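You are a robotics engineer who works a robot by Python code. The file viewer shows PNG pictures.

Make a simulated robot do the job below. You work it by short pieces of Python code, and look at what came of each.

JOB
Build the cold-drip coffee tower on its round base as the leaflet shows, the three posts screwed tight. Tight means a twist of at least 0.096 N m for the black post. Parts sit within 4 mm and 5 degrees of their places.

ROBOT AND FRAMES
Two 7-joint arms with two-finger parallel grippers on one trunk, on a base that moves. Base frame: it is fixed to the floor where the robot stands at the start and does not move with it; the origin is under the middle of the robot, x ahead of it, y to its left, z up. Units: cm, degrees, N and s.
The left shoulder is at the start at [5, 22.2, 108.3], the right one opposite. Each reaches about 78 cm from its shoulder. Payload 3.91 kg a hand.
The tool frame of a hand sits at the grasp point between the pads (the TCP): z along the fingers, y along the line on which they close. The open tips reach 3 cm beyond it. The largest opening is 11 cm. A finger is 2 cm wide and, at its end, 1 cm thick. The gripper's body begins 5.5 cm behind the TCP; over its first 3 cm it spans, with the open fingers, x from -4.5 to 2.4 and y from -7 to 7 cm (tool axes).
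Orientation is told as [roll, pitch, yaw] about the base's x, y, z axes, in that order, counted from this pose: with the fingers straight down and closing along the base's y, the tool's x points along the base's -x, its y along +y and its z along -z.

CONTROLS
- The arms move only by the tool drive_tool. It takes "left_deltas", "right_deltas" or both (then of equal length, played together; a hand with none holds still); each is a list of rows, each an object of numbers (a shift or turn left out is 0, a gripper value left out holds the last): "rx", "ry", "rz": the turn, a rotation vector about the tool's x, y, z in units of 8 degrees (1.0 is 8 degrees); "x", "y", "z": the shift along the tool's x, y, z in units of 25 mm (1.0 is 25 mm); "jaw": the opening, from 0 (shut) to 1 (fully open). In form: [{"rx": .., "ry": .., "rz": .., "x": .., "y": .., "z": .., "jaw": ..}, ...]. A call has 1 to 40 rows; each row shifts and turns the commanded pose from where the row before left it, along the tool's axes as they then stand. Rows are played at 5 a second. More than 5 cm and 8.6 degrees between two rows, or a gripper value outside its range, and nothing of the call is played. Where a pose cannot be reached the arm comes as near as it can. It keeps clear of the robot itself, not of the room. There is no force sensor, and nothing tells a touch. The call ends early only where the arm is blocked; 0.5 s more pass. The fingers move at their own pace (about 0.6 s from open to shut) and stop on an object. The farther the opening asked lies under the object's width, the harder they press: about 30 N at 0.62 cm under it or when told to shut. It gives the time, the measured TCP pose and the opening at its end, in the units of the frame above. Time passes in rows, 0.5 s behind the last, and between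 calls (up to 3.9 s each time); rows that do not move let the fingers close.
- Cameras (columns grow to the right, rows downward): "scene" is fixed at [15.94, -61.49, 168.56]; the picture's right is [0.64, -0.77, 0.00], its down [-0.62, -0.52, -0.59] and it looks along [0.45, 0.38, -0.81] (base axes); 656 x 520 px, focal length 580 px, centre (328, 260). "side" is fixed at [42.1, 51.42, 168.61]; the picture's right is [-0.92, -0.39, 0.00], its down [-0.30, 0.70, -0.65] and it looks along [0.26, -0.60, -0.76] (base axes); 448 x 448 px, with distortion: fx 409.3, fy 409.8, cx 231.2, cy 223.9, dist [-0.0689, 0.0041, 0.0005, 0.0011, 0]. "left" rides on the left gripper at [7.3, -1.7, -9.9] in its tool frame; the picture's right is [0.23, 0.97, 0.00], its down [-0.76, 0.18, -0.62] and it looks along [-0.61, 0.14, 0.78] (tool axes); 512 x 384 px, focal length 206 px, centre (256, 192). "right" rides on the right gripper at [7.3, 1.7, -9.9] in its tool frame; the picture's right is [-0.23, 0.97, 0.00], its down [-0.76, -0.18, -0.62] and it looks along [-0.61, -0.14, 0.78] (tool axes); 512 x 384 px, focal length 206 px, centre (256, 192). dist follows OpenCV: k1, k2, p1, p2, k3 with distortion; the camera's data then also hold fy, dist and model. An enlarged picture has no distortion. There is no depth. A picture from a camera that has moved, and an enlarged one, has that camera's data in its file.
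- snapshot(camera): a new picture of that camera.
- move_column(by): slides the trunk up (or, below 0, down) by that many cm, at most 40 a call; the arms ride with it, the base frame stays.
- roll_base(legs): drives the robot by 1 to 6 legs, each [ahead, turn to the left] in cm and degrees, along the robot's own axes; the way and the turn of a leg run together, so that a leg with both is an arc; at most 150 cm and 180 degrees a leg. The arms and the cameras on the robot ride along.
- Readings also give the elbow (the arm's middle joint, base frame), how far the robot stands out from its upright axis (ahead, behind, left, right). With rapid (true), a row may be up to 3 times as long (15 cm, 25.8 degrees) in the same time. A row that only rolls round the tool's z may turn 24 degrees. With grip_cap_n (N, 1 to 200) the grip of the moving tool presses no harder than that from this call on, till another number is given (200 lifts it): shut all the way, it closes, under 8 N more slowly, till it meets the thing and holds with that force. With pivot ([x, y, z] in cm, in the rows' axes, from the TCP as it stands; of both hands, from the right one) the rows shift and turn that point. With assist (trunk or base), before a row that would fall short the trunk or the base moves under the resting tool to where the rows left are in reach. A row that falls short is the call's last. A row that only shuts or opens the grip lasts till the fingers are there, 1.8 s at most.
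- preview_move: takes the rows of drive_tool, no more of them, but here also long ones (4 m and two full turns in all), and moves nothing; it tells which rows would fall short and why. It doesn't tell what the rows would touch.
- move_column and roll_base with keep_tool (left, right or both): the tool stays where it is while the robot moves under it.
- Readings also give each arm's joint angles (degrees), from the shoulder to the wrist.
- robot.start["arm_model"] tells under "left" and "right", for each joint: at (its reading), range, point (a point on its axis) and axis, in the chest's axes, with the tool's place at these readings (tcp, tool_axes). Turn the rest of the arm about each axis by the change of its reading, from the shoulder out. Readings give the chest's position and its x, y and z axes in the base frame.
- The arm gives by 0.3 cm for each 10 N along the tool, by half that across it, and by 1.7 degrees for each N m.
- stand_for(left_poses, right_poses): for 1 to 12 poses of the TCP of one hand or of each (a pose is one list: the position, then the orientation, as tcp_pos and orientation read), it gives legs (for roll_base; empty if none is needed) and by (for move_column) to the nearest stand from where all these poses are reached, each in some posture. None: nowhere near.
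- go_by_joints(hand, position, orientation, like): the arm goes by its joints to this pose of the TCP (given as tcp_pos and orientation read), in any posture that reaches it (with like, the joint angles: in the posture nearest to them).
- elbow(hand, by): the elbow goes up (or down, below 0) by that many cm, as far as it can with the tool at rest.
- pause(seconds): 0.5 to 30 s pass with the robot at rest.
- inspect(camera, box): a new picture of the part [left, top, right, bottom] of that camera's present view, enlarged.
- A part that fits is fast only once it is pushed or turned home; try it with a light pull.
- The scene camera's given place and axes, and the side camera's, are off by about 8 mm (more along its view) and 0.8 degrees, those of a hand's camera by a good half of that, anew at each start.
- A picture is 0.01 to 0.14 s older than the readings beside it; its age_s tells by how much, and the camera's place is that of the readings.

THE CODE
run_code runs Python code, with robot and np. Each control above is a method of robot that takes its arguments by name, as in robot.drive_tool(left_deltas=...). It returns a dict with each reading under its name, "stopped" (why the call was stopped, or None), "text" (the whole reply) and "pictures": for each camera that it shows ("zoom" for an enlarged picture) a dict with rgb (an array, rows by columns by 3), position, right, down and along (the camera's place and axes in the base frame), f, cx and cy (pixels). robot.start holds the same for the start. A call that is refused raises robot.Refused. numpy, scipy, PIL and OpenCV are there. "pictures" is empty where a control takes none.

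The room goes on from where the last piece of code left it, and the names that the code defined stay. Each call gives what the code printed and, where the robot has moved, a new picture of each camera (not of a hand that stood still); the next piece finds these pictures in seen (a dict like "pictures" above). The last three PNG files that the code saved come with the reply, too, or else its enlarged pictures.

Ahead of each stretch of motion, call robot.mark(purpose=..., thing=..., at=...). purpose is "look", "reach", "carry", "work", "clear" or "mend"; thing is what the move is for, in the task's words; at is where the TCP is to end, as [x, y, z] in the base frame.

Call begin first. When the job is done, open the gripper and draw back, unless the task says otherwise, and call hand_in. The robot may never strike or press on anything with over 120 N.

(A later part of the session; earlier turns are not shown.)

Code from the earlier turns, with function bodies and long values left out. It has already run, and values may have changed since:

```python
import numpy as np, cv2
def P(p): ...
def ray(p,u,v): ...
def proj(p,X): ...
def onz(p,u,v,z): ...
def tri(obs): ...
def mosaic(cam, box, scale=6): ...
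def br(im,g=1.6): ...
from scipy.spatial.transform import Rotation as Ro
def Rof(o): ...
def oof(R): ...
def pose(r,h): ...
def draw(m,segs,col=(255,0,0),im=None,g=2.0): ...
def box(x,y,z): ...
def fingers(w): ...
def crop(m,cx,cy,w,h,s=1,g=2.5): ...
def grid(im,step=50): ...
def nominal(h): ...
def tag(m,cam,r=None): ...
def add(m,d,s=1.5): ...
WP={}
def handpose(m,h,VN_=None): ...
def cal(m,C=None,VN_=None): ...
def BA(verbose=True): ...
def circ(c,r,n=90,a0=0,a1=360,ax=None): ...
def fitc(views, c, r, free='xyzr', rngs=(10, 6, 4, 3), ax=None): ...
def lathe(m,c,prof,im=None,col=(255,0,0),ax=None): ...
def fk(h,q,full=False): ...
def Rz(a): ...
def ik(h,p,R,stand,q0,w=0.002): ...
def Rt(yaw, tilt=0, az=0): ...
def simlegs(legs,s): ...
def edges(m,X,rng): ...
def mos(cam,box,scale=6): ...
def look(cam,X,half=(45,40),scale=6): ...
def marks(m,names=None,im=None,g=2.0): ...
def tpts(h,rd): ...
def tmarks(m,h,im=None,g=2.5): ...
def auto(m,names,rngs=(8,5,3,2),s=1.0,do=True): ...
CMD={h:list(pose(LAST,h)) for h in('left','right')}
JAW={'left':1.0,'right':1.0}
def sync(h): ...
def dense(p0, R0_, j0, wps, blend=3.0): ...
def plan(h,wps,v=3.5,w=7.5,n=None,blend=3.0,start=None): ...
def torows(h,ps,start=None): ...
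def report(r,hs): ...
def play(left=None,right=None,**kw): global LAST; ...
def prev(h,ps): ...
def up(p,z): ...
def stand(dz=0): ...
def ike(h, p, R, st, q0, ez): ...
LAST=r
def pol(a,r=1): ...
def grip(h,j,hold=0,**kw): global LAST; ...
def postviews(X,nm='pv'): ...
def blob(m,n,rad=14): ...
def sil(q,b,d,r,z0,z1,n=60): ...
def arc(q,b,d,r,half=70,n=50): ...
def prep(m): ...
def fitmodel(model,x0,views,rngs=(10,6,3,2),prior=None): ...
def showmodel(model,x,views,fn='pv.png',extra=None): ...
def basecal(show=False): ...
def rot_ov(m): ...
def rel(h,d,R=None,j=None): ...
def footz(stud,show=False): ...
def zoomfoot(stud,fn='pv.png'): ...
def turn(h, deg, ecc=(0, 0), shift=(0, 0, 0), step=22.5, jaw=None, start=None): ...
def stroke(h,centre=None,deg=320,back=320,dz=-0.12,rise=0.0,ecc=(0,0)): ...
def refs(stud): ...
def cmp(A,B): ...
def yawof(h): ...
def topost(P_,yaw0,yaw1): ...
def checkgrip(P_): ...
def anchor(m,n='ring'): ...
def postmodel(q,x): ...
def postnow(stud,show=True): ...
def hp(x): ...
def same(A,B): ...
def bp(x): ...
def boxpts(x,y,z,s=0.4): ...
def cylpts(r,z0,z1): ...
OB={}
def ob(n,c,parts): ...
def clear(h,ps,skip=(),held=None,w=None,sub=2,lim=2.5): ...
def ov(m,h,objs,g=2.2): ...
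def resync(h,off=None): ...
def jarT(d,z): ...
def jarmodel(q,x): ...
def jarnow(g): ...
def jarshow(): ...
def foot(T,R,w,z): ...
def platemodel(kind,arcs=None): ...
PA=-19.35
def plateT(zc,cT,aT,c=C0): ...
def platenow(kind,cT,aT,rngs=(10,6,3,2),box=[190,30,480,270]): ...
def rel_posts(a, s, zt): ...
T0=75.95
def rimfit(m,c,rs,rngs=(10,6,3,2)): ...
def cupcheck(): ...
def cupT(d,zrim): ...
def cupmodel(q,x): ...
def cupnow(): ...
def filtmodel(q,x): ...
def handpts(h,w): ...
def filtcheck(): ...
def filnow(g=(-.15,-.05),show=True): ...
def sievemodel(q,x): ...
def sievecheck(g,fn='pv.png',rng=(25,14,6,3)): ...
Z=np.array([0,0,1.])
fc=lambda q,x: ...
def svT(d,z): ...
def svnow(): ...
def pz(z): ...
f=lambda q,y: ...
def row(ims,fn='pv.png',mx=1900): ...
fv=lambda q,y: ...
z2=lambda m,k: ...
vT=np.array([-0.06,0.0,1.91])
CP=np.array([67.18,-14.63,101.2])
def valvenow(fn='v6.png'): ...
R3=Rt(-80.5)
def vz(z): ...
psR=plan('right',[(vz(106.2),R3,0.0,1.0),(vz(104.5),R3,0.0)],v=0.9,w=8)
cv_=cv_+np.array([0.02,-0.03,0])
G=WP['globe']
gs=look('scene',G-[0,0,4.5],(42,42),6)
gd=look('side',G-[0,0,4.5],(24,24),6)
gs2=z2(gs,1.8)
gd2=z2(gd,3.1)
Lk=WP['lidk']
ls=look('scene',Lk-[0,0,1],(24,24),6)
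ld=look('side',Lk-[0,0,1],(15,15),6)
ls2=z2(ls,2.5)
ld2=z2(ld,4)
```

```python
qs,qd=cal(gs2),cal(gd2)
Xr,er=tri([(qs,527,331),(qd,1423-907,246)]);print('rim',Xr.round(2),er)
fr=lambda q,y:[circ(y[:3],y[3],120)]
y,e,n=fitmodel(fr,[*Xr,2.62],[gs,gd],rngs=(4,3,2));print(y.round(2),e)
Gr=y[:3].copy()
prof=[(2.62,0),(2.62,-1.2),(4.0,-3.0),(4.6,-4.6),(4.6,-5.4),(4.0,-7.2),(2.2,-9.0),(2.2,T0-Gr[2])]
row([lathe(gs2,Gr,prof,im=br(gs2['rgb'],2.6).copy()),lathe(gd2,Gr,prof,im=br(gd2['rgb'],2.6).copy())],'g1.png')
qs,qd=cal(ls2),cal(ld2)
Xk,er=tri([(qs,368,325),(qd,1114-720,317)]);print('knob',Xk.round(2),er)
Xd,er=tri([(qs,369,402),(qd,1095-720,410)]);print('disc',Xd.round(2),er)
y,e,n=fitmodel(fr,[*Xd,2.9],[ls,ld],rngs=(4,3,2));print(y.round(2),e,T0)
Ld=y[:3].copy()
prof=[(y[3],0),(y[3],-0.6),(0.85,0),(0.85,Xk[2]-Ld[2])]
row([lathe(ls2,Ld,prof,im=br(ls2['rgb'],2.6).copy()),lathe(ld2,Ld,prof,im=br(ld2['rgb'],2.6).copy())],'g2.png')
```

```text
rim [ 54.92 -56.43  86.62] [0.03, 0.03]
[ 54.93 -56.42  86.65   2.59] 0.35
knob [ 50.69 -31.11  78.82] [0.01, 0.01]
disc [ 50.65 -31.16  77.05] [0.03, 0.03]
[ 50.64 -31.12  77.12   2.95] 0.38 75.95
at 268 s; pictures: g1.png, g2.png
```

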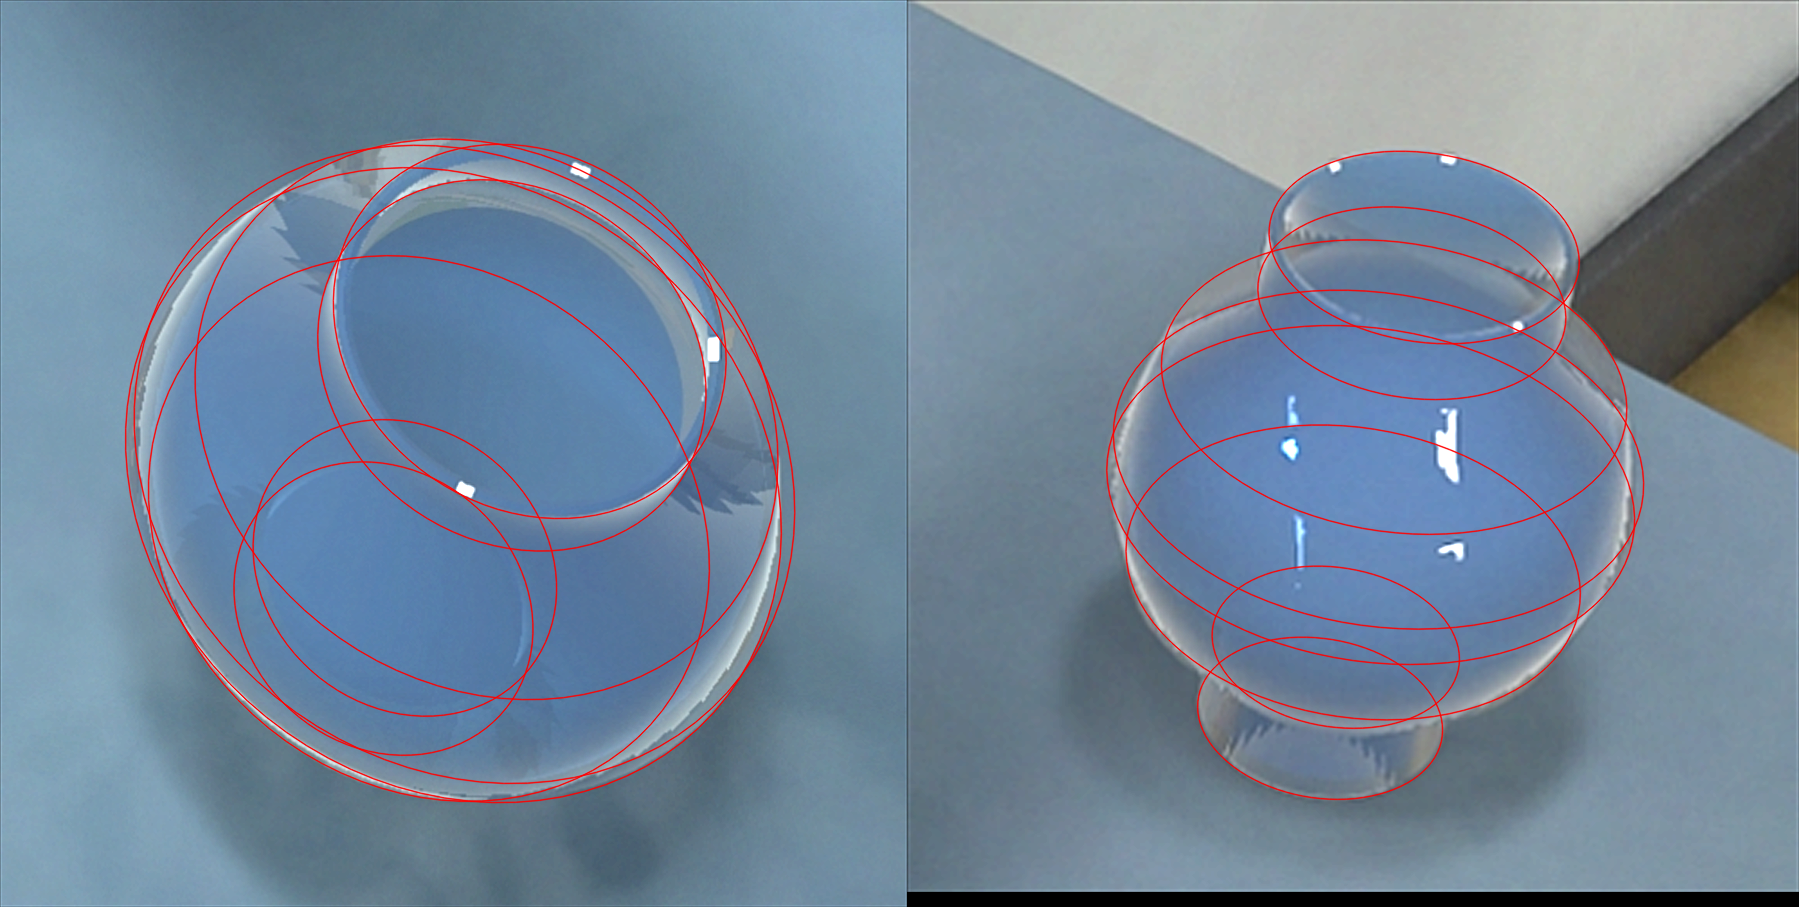

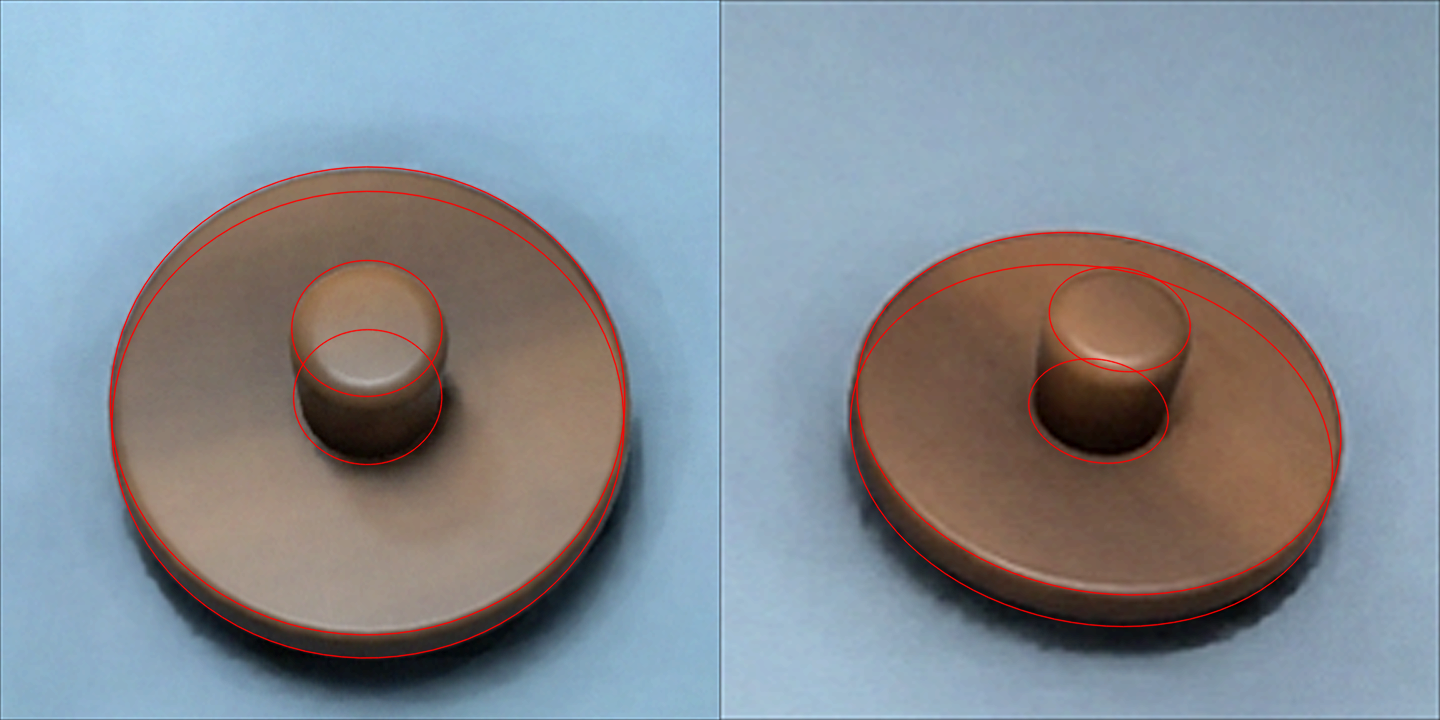

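```python
print([j['range'] for j in robot.start['arm_model']['right']['joints']] if 'joints' in robot.start['arm_model']['right'] else robot.start['arm_model']['right'])
del OB['valve'];ob('valve',CP,[(2.8,101.2,102.7)]);ob('stand',(82.05,-41.65),[(2.7,75.9,81.5)])
ob('globe',Gr,[(4.55,75.9,83.2),(3.6,83.2,84.6),(2.62,84.6,86.65)])
def longrows(h,pts):
    p0,R0=CMD[h];out=[]
    for p,R in pts:
        d=R0.T@(p-p0)/2.5;rv=np.degrees(Ro.from_matrix(R0.T@R).as_rotvec())/8
        out.append(dict(x=float(d[0]),y=float(d[1]),z=float(d[2]),rx=float(rv[0]),ry=float(rv[1]),rz=float(rv[2])));p0,R0=p,R
    return out
for yaw in (-122,):
    RG=Rt(yaw)
    pts=[(up(CMD['right'][0],109),R3),(up(Gr,100),RG),(up(Gr,88.4),RG),(up(Gr,117),RG),(up(CP,119),RG),(up(CP,114),RG),(up(CP,119),RG),(up(Ld,112),RG),(up(Ld,90),RG),(up(Ld,80.4),RG)]
    print(yaw,robot.preview_move(right_deltas=longrows('right',pts))['text'])
```

```text
{'at': [0.5, 117.08, 36.67, 120.1, -46.9, 103.73, -135.34], 'range': [[-66.0, 170.0], [-23.0, 147.0], [-147.0, 147.0], [2.0, 144.0], [-164.0, 164.0], [-115.0, 115.0], [-172.0, 172.0]], 'point': [[5.0, -15.78, 0.0], [5.0, -22.22, 0.0], [4.96, -30.17, 4.06], [6.48, -48.18, 14.63], [13.65, -43.16, 18.15], [27.2, -29.81, 22.8], [27.2, -29.81, 17.3]], 'axis': [[0.0, -1.0, 0.0], [-1.0, 0.0, -0.0087], [-0.004, -0.8903, 0.4553], [-0.6034, 0.3652, 0.7089], [0.6919, 0.6817, 0.2377], [-0.7018, 0.7124, -0.0004], [0.0005, 0.0, -1.0]], 'slides': [False, False, False, False, False, False, False], 'tcp': [27.21, -29.81, 3.8], 'tool_axes': [[-1.0, 0.0016, -0.0005], [0.0016, 1.0, 0.0], [0.0005, 0.0, -1.0]]}
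-122 right hand would fall short: row 5, 6, 7, 8, 9, 10 (row 5: joint 2 at its end (1 is at the shoulder); short by 8.5 cm and 0.0 degrees; another posture of the arm reaches the last pose; with assist the robot looks for a place from which the rows are in reach)
at 268 s; pictures: scene, side
```

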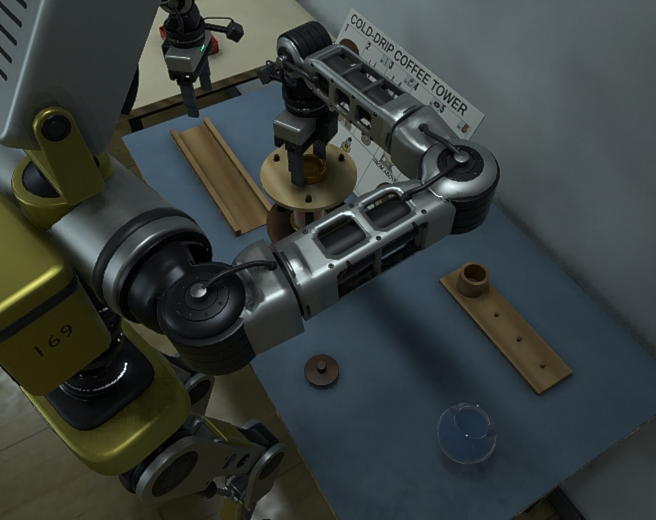

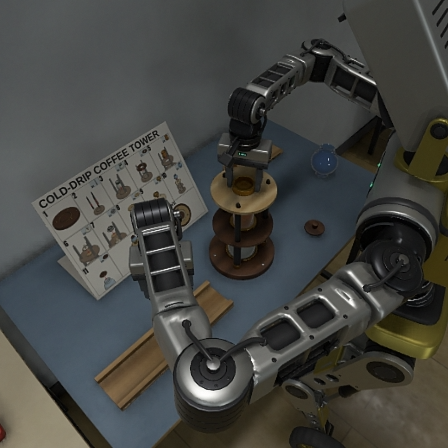

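```python
print(LAST['text'][:1500])
RG=Rt(-122)
base=[(up(CMD['right'][0],109),R3),(np.array([63,-36,106.]),RG),(up(Gr,94),RG),(up(Gr,88.4),RG),(up(Gr,93),RG)]
for mid in ([62,-38,108],[65,-40,110],[70,-40,110],[66,-30,117]):
    pts=base+[(np.array(mid,float),RG),(np.array([66.5,-26,118.]),RG),(up(CP,118),RG),(up(CP,114),RG),(up(CP,120),RG)]
    print(mid,robot.preview_move(right_deltas=longrows('right',pts))['text'])
```

```text
time_s: 268.1
left_tcp_pos: [70.75, 15.92, 101.05]
left_orientation: [0.1, 0.1, 120.3]
left_width: 7.23
left_joint angles: [104.7, 64.0, -104.7, 111.7, -84.4, 86.2, -9.9]
left_elbow: [50.7, 36.47, 121.79]
right_tcp_pos: [67.1, -14.62, 104.59]
right_orientation: [0.0, 0.1, -81.0]
right_width: 5.51
right_joint angles: [96.5, 20.0, -87.3, 103.2, -82.9, 93.4, -18.6]
right_elbow: [60.39, -42.44, 121.79]
right joints allow a turn about the tool's z of: [190.0, -150.0]
trunk travel left (down, up): [-42.5, 5.7]
robot x, y, heading: [28.47, -10.25, -3.1]
stands out: [48.6, 29.3, 54.8, 35.8]
chest position: [28.53, -10.28, 118.39]
chest axes: [[0.9985, -0.0554, 0.0002], [0.0554, 0.9985, 0.0002], [-0.0002, -0.0002, 1.0]]
[62, -38, 108] every row is in reach
[65, -40, 110] every row is in reach
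[70, -40, 110] every row is in reach
[66, -30, 117] every row is in reach
at 268 s; pictures: scene, side
```

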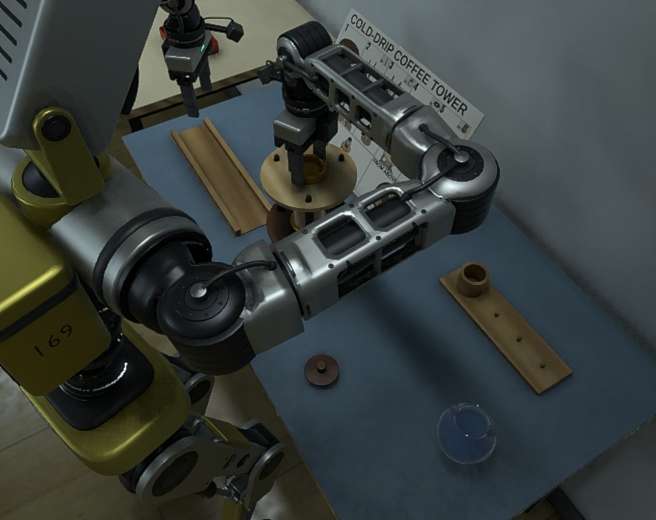

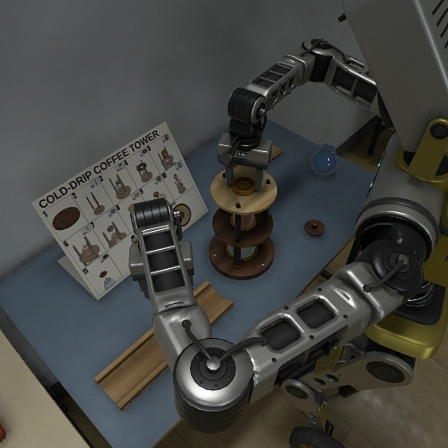

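```python
gp=base+[(np.array([65,-40,110.]),RG),(np.array([66.5,-26,118.]),RG),(up(CP,118),RG),(up(CP,114),RG),(up(CP,119),RG)]
for yaw in (-122,-90,-150):
    RLd=Rt(yaw)
    pts=gp+[(np.array([66,-28,117.]),RG),(np.array([62,-34,100.]),RLd),(up(Ld,86),RLd),(up(Ld,80.4),RLd),(up(Ld,84),RLd),(np.array([62,-33,100.]),RLd),(np.array([65,-29,119.]),RG),(up(CP,120),RG),(up(CP,116),RG),(up(CP,121),RG)]
    print(yaw,robot.preview_move(right_deltas=longrows('right',pts))['text'])
st=stand();q=np.array(LAST['right_joint angles'])
for nm,p,ez in (('globe',up(Gr,88.4),-8),('tower',up(CP,114),8),('tower hi',up(CP,120),12),('lid',up(Ld,80.4),-8),('lid',up(Ld,80.4),0)):
    qq,e,ps=ike('right',p,RG,st,q,ez);print(nm,qq.round(0),round(e,2),ps[3].round(1))
```

```text
-122 every row is in reach
-90 every row is in reach
-150 every row is in reach
globe [ 132.  105. -146.  116. -106.   80.  -44.] 0.01 [ 27.  -61.6 112.9]
tower [105.  18. -81.  97. -73. 102.  20.] 0.0 [ 59.6 -41.7 126.4]
tower hi [114.  17. -80.  90. -67. 106.  17.] 0.0 [ 58.4 -40.8 130.4]
lid [  66.   57. -114.  134. -133.   70.   27.] 0.0 [ 46.8 -57.5 110.4]
lid [  93.   41. -146.  134. -133.   52.   46.] 0.0 [ 54.4 -52.8 118.1]
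at 268 s; pictures: scene, side
```

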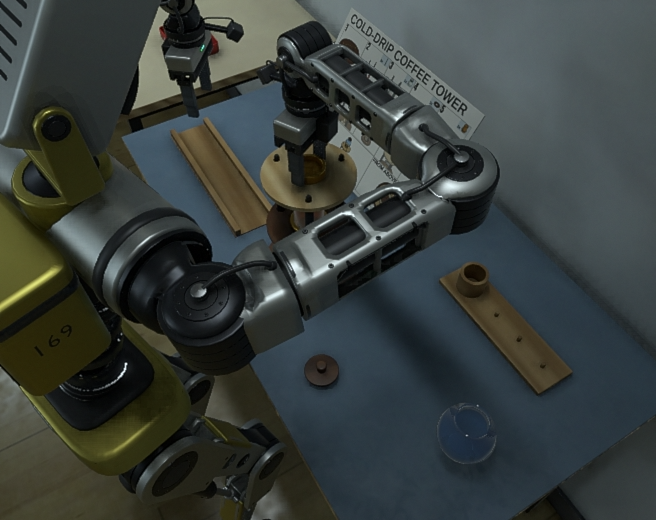

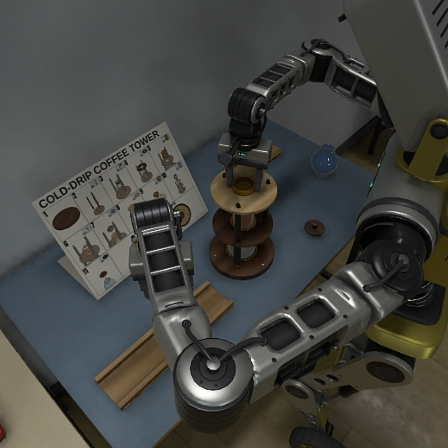

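```python
pV=CMD['right'][0].copy();p1=pV+[0,0,0.1]
psR=[(p1,R3,0.57),(p1,R3,0.63),(p1,R3,0.63)]
j0=JAW['right'];JAW['right']=0.63
pPre=up(Gr,91.8)
psR+=plan('right',[(up(pV,110.0),R3,0.63,2.5),(np.array([65,-32,108.]),Rt(-100),0.66,8),(up(Gr,96.0),RG,0.66,3.0),(pPre,RG,0.66)],v=3.8,start=(p1,R3))
JAW['right']=j0
print(len(psR));clear('right',psR[5:],w=7.2,lim=4)
t=robot.preview_move(right_deltas=torows('right',psR))['text'];print(t)
assert 'every row' in t
robot.mark(purpose='clear',thing='brass valve',at=[float(v) for v in psR[5][0]])
play(right=psR[:6])
robot.mark(purpose='reach',thing='blue glass globe',at=[float(v) for v in up(Gr,88.4)])
play(right=psR[6:])
a=look('right',Gr-[0,0,2],(95,95),5);gd=look('side',Gr-[0,0,3],(28,28),6)
x,e,n=fitmodel(lambda q,y:[circ(y,2.6,120),circ(y,2.42,120)],Gr,[a],prior=np.array([2,2,.02]));p,R=handpose(a,'right');print(x.round(2),e,'tool',(R.T@(x-p)).round(2))
prof=[(2.6,0),(2.6,-1.4),(4.5,-5.0),(2.2,-10.7)]
row([lathe(a,x,prof,im=br(a['rgb'],2.2).copy()),lathe(z2(gd,2.5),Gr,prof,im=br(z2(gd,2.5)['rgb'],2.2).copy())],'g3.png')
```

```text
20
clearances [(('valve', 'finger'), (1.33, 0)), (('postC', 'finger'), (1.8, 0)), (('postB', 'finger'), (2.17, 0)), (('globe', 'finger'), (2.37, 14)), (('light', 'finger'), (2.8, 0))]
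every row is in reach
right t 270.2 pos [ 66.38 -18.64 109.46] ori [0.1, 0.2, -85.1] w 6.93 err [-0.16 -0.13 -0.09] [ 0.21 -0.08 -0.2 ] 
  q [101.8, 27.2, -84.0, 106.7, -76.6, 97.6, -17.1] elbow [58.43, -46.12, 124.23] chest z 118.34
right t 273.3 pos [ 54.88 -56.35  91.68] ori [0.0, 0.0, -122.2] w 7.33 err [-0.05  0.07 -0.12] [ 0.   0.  -0.2] 
  q [81.4, 99.9, -97.6, 118.4, -96.5, 75.2, -41.7] elbow [27.6, -62.3, 118.36] chest z 117.99
[ 54.91 -56.45  86.6 ] 0.45 tool [-0.07  0.08  5.08]
at 273 s; pictures: scene, right, side, g3.png
```

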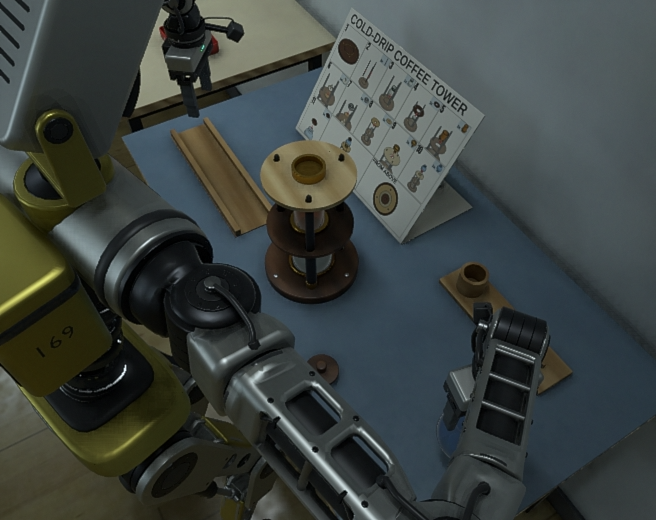

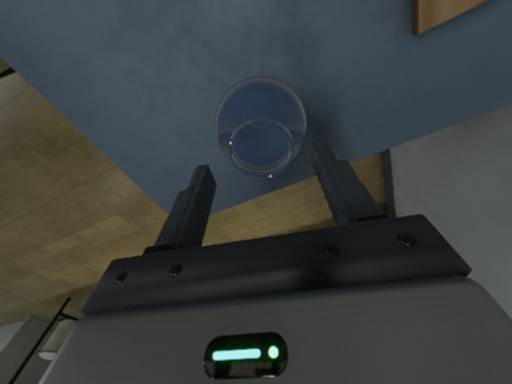

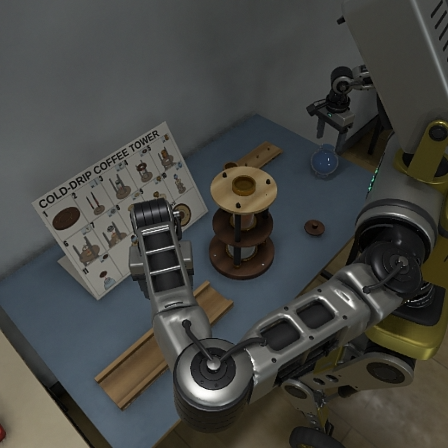

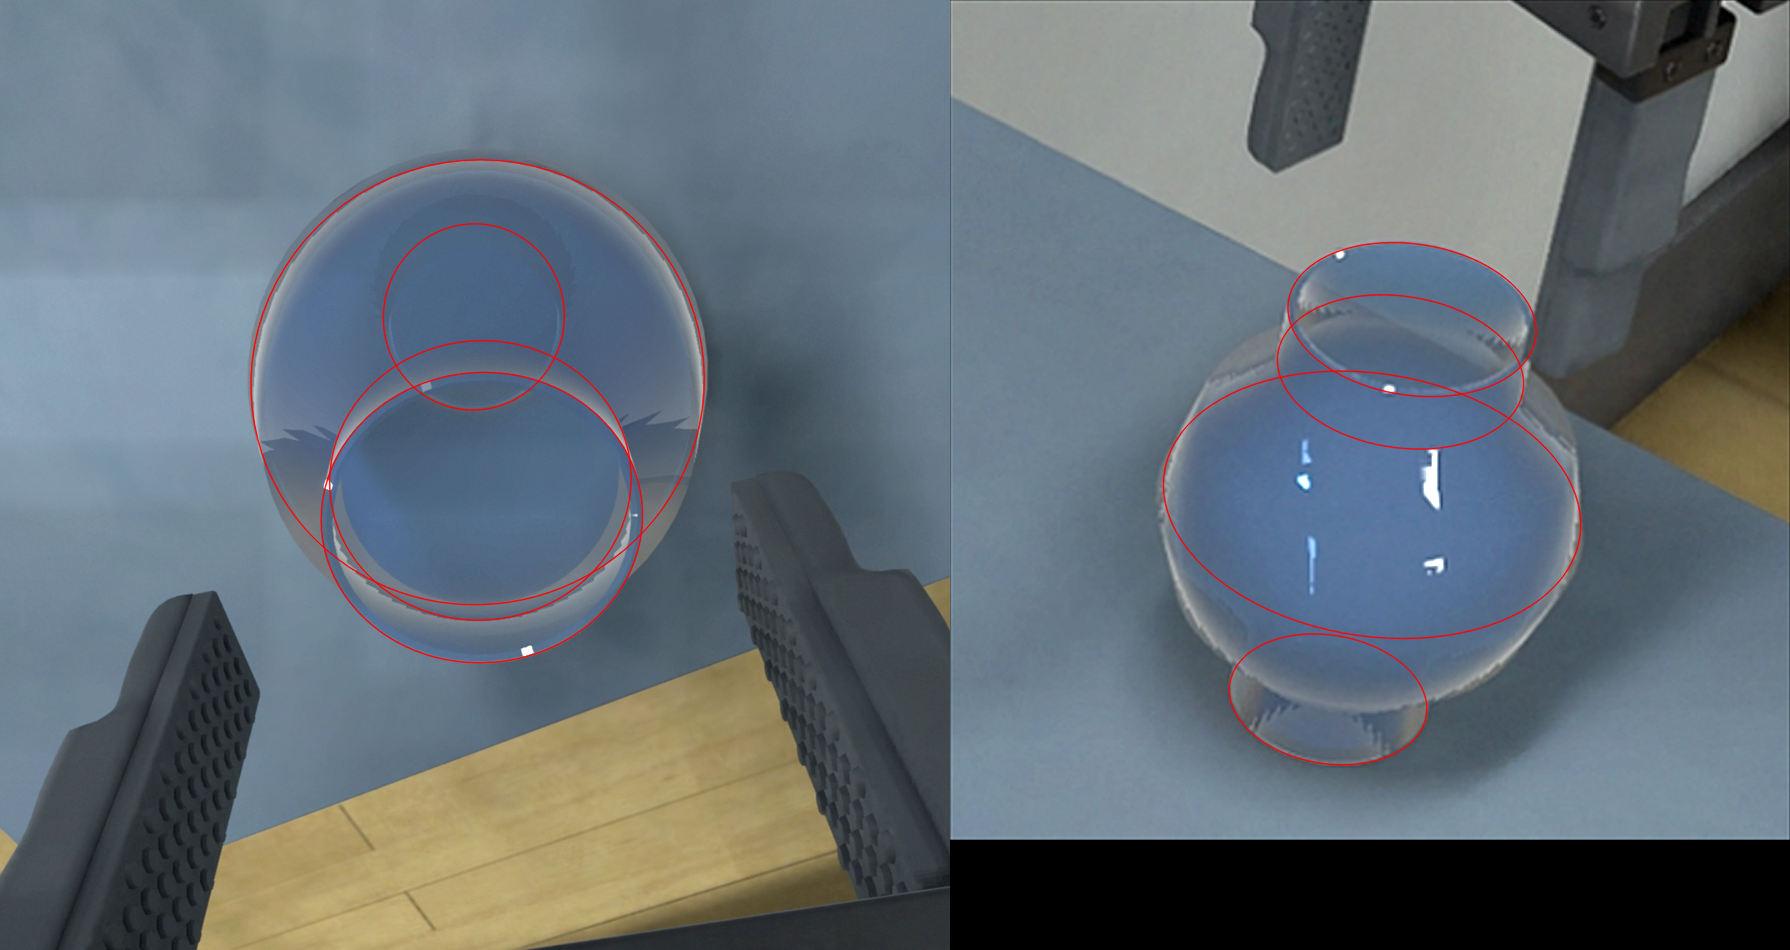

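```python
vs=look('scene',up(CP,102),(60,50));vd=look('side',up(CP,102),(45,35))
fv0=lambda q,y:[circ(y[:3],2.8,120),circ(y[:3],2.3,120)]
VC,e,n=fitmodel(fv0,up(CP,102.7),[vs,vd],rngs=(5,3,2));print('valve',VC.round(2),e)
for m in (vs,vd): print(m['cam'],fitmodel(fv0,VC,[m],rngs=(4,3,2),prior=np.array([1,1,.002])))
xp,e,n=fitmodel(platemodel('light'),[*CP,PA,0,0],[vs,vd]);print(xp.round(2),e)
pg=CMD['right'][0]+RG@np.array([-0.07,0.08,0]);pg[2]=88.58
play(right=plan('right',[(pg,RG,0.60)],v=1.1))
a=look('right',Gr-[0,0,2],(105,105),4)
fg=lambda q,y:[circ(y[:3],2.6,120),circ(y[:3],2.42,120)]
x,e,n=fitmodel(fg,Gr,[a],prior=np.array([2,2,.02]));p,R=handpose(a,'right');print(x.round(2),e,'tool',(R.T@(x-p)).round(2))
gd=look('side',Gr-[0,0,3],(28,28),6)
row([lathe(a,x,prof,im=br(a['rgb'],2.2).copy()),lathe(z2(gd,2.5),Gr,prof,im=br(z2(gd,2.5)['rgb'],2.2).copy())],'g3.png')
```

```text
valve [ 67.15 -14.63 102.74] 0.22
scene (array([ 67.1514204 , -14.62753911, 102.73633884]), 0.22, 243)
side (array([ 67.13747001, -14.62423444, 102.73646903]), 0.18, 241)
[ 6.714e+01 -1.464e+01  1.012e+02 -1.953e+01 -1.000e-02 -1.000e-02] 0.19
right t 274.7 pos [ 54.95 -56.34  88.41] ori [0.0, -0.1, -122.2] w 6.64 err [-0.01  0.18 -0.17] [-0.08  0.05 -0.2 ] 
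  q [78.0, 97.6, -100.8, 116.2, -99.0, 69.1, -40.9] elbow [28.7, -62.36, 118.2] chest z 117.99
[ 54.93 -56.37  86.5 ] 0.4 tool [-0.03 -0.    1.91]
at 275 s; pictures: scene, right, side, g3.png
```

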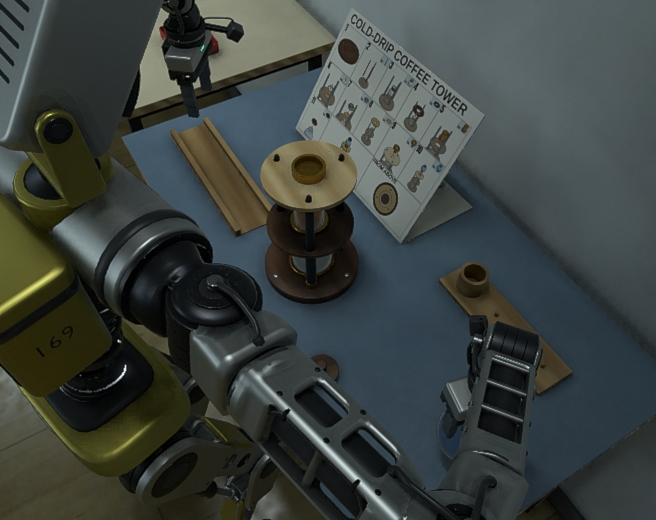

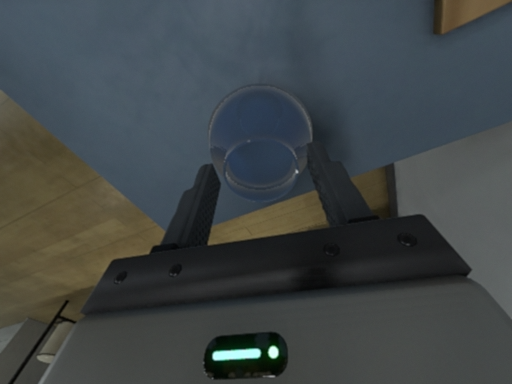

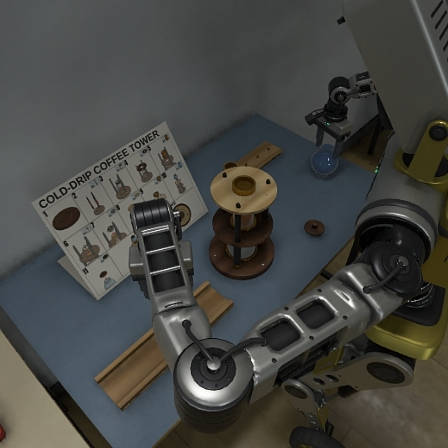

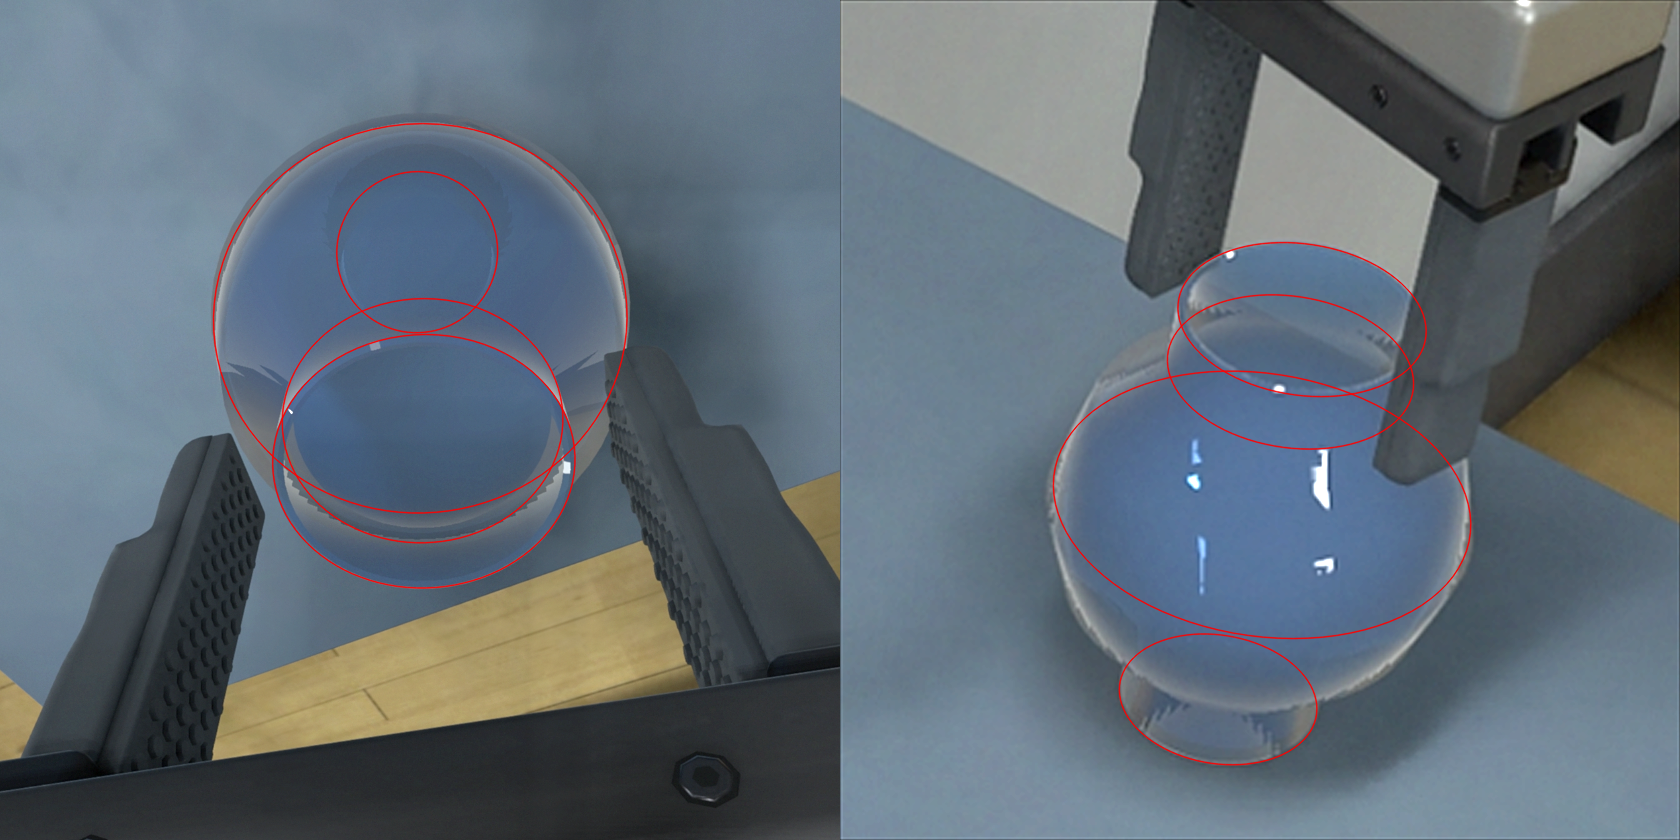

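```python
a0=a
r=grip('right',0.0,hold=1,grip_cap_n=15)
a=look('right',Gr-[0,0,2],(105,105),4)
x,e,n=fitmodel(fg,x,[a],prior=np.array([2,2,.2]));p,R=handpose(a,'right');gT=R.T@(x-p);print(x.round(2),e,'tool',gT.round(2))
gd=look('side',Gr-[0,0,3],(28,28),6);aG=a
row([lathe(a,x,prof,im=br(a['rgb'],2.2).copy()),lathe(z2(gd,2.5),Gr,prof,im=br(z2(gd,2.5)['rgb'],2.2).copy())],'g3.png')
heldg=np.vstack([circ(gT+[0,0,h],r_,30) for r_,h in((2.6,0),(4.0,3),(4.55,5),(4.0,7.2),(2.2,9),(2.2,10.7))])
pHg=up(VC,102.74+10.7+1.0)-RG@gT
wps=[(up(CMD['right'][0],94),RG,0.0,3),(np.array([64.5,-40,112.]),RG,0.0,8),(np.array([66.5,-26,119.0]),RG,0.0,6),(up(pHg,118.8),RG,0.0,2.0),(pHg,RG,0.0)]
psR=plan('right',wps,v=3.0)
print(len(psR));clear('right',psR[1:-2],skip=('globe',),held=heldg,w=5.2,lim=5);prev('right',psR)
```

```text
right t 276.1 pos [ 54.95 -56.36  88.39] ori [0.0, -0.1, -122.2] w 5.09 err [-0.01  0.16 -0.19] [-0.08  0.05 -0.2 ] 
  q [78.0, 97.6, -100.8, 116.1, -99.1, 69.0, -40.8] elbow [28.7, -62.36, 118.2] chest z 117.99
[ 54.93 -56.38  86.53] 0.37 tool [-0.02 -0.01  1.86]
23
clearances [(('table', 'held'), (1.98, 0)), (('valve', 'held'), (3.54, 19)), (('postC', 'held'), (4.46, 18)), (('light', 'held'), (4.7, 16))]
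every row is in reach
at 276 s; pictures: scene, right, side, g3.png
```

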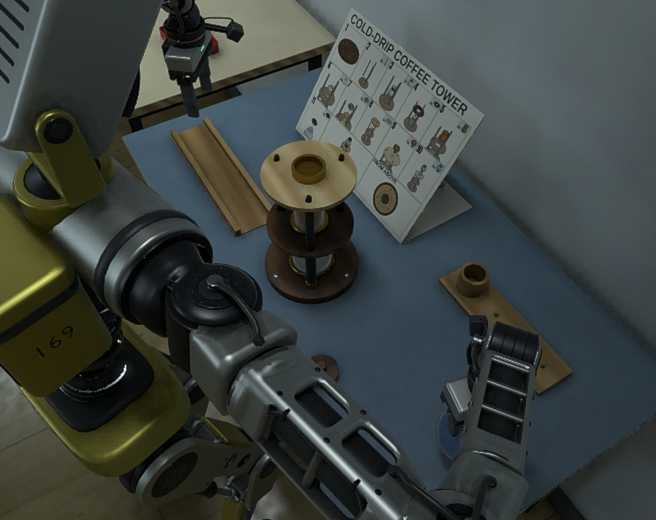

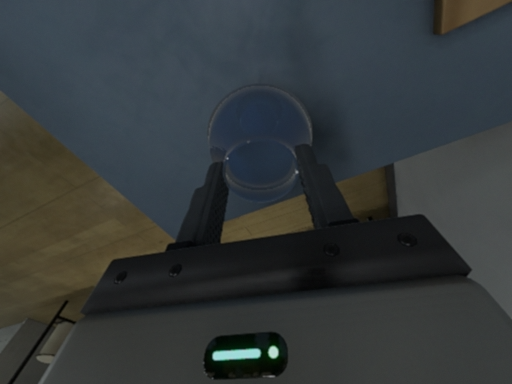

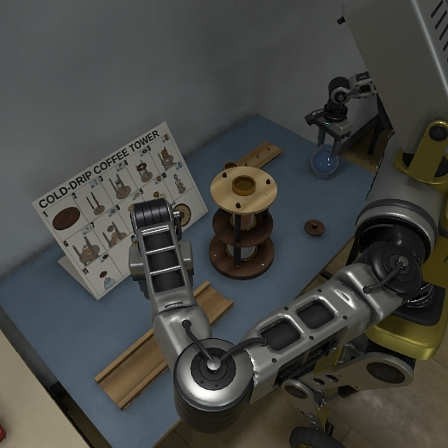

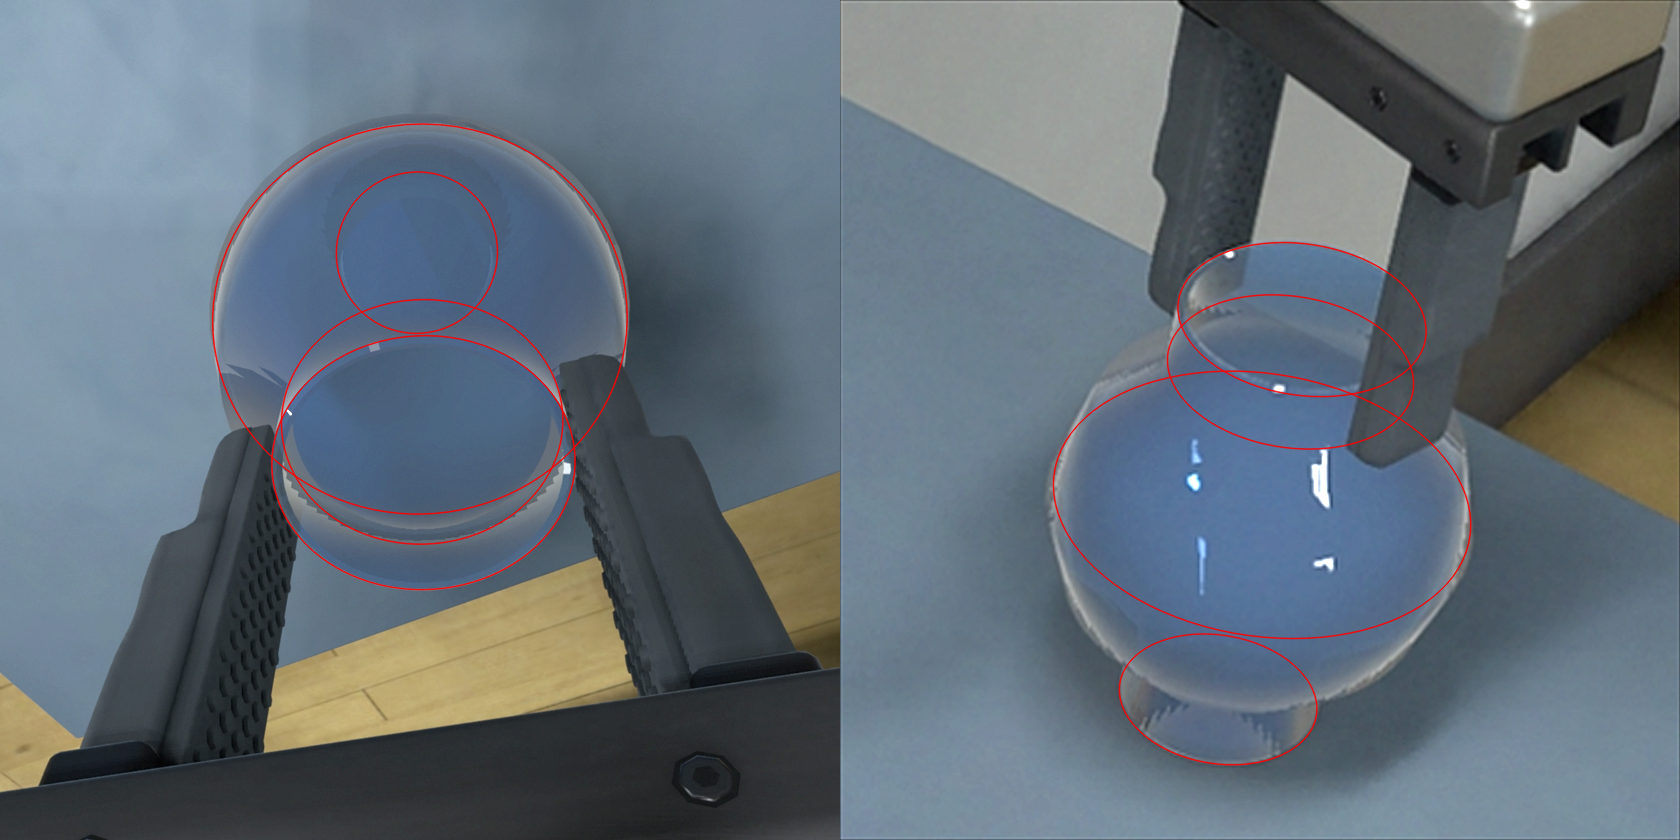

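```python
robot.mark(purpose='carry',thing='blue glass globe',at=[float(v) for v in pHg])
play(right=psR)
def globenow(fn='g4.png'):
    p,R=pose(LAST,'right');Gn=p+R@gT
    a=mos('right',[150,20,370,230],4);d=look('side',Gn-[0,0,8],(42,48),6);s=look('scene',Gn-[0,0,8],(58,66),6)
    x,e,n=fitmodel(fg,Gn,[a],prior=np.array([2,2,.1]),rngs=(6,3,2));print('hand: rim',x.round(2),e,'tool',(R.T@(x-p)).round(2))
    fo=lambda q,y:[circ([y[0],y[1],101.2],7.9,160)]+[circ([y[0],y[1],101.2]+pol(PA-0.15+120*k,6.2),0.555,40) for k in range(3)]
    xp,e,n=fitmodel(fo,CP[:2],[a]);print('hand: plate',xp.round(2),e,'rel',(x[:2]-xp).round(2))
    pr=[(2.6,0),(4.5,-5.0),(2.2,-10.7)]
    out=[draw(cal(a),fo(None,xp)+[circ([*xp,102.74],r_) for r_ in(2.3,2.8)],(0,255,0),lathe(a,x,pr,im=br(a['rgb'],2.2).copy()))]
    for m in (d,s): out.append(lathe(m,x,pr,im=br(m['rgb'],2.2).copy()))
    row(out,fn);return x,xp,a,d,s
x,xp,a,d,s=globenow()
```

```text
right t 281.1 pos [ 67.41 -14.79 116.16] ori [0.0, -0.1, -122.2] w 5.09 err [ 0.24 -0.18 -0.14] [-0.08  0.05 -0.2 ] 
  q [115.1, 18.4, -88.2, 94.2, -65.4, 97.7, 16.8] elbow [57.87, -41.64, 130.52] chest z 118.27
hand: rim [ 67.38 -14.8  114.29] 0.51 tool [-0.02 -0.02  1.87]
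hand: plate [ 67.14 -14.74] 0.53 rel [ 0.24 -0.06]
at 281 s; pictures: scene, right, side, g4.png
```

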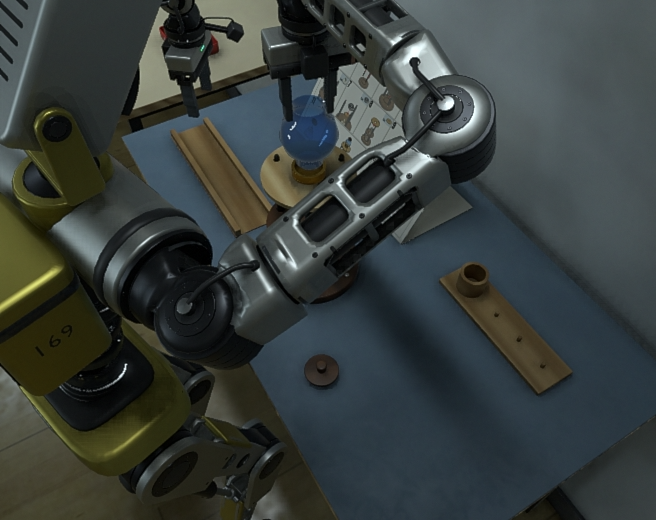

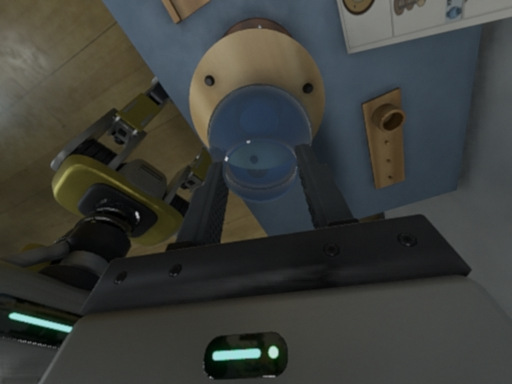

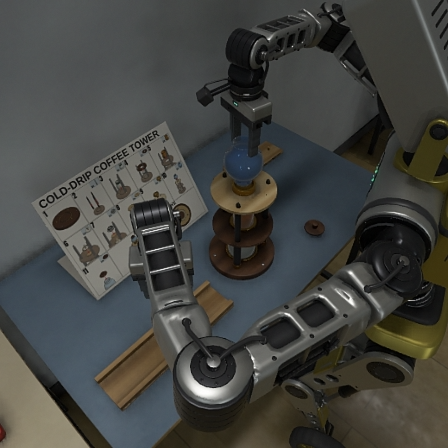

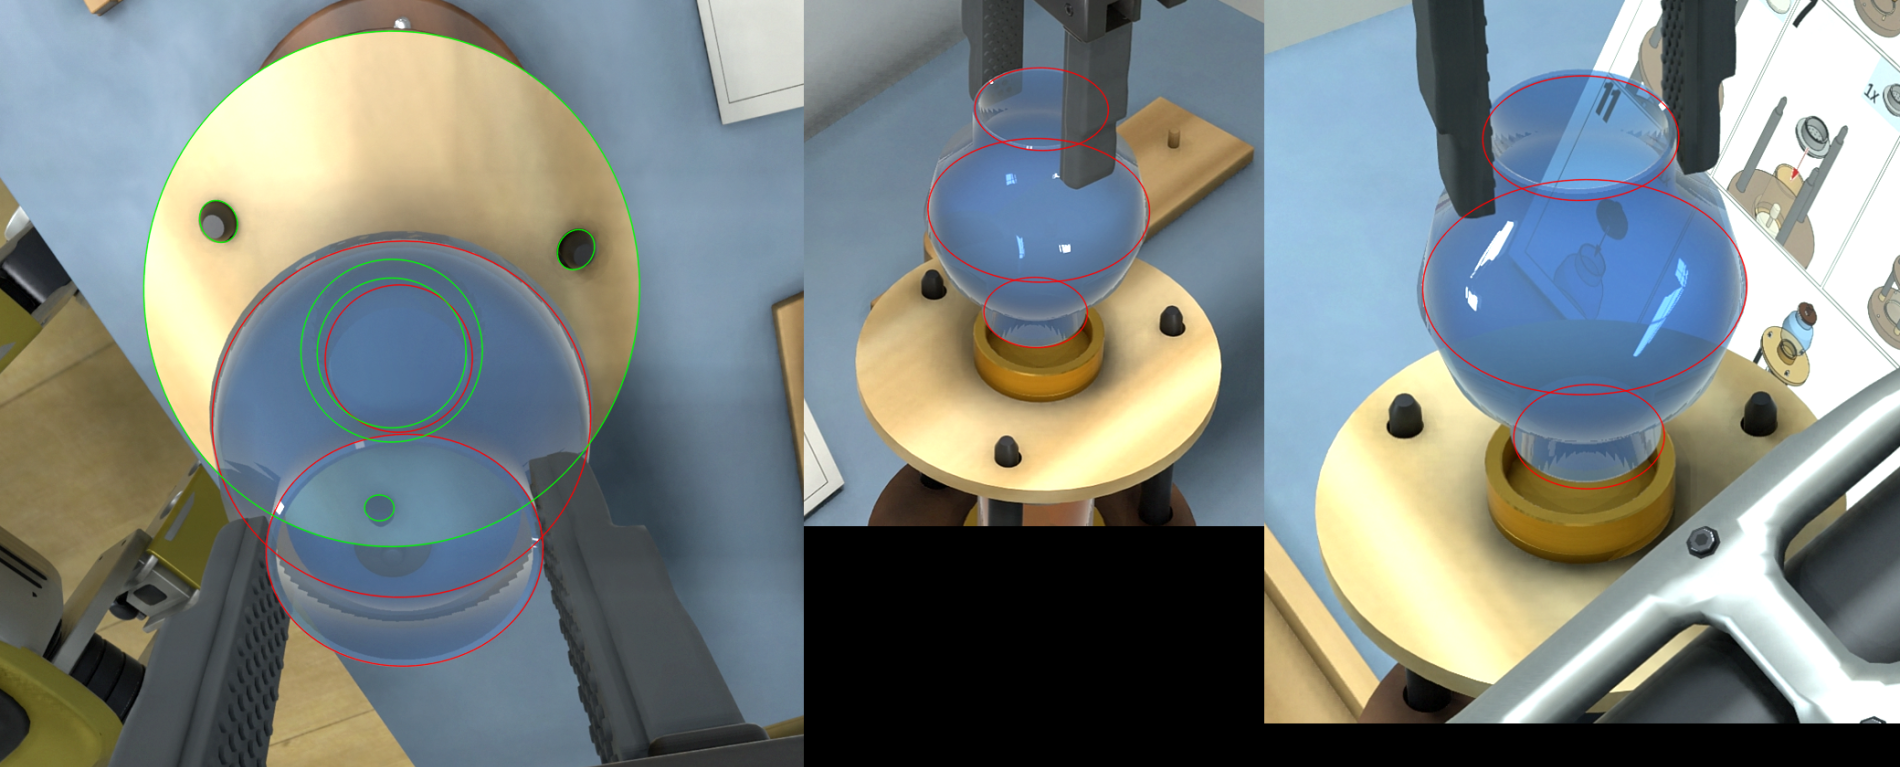

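```python
def footnow(x,d,s,fn='g5.png'):
    F0=x-[0,0,10.7]
    ff=lambda q,y:[arc(q,y[:3],Z*1.0,2.2,75,80)]+sil(q,y[:3],Z*1.0,2.2,0.1,1.0,25)
    F,e,n=fitmodel(ff,F0,[d,s],rngs=(8,5,3,2));print('foot',F.round(2),e,n,'rel',(F-VC).round(2))
    ims=[]
    for m,k in((d,6),(s,4.2)):
        u,v=proj(cal(m),F)[0];c_=crop(m,u,v,900/k,800/k,k);q=cal(c_)
        im=draw(q,ff(q,F),im=br(c_['rgb'],2.0).copy());im=draw(q,[circ(VC,2.3),circ(VC,2.8)],(0,255,0),im);ims.append(im)
    row(ims,fn);return F
F=footnow(x,d,s)
```

```text
foot [ 67.41 -14.66 103.75] 0.5 214 rel [ 0.26 -0.03  1.01]
at 281 s; pictures: g5.png
```

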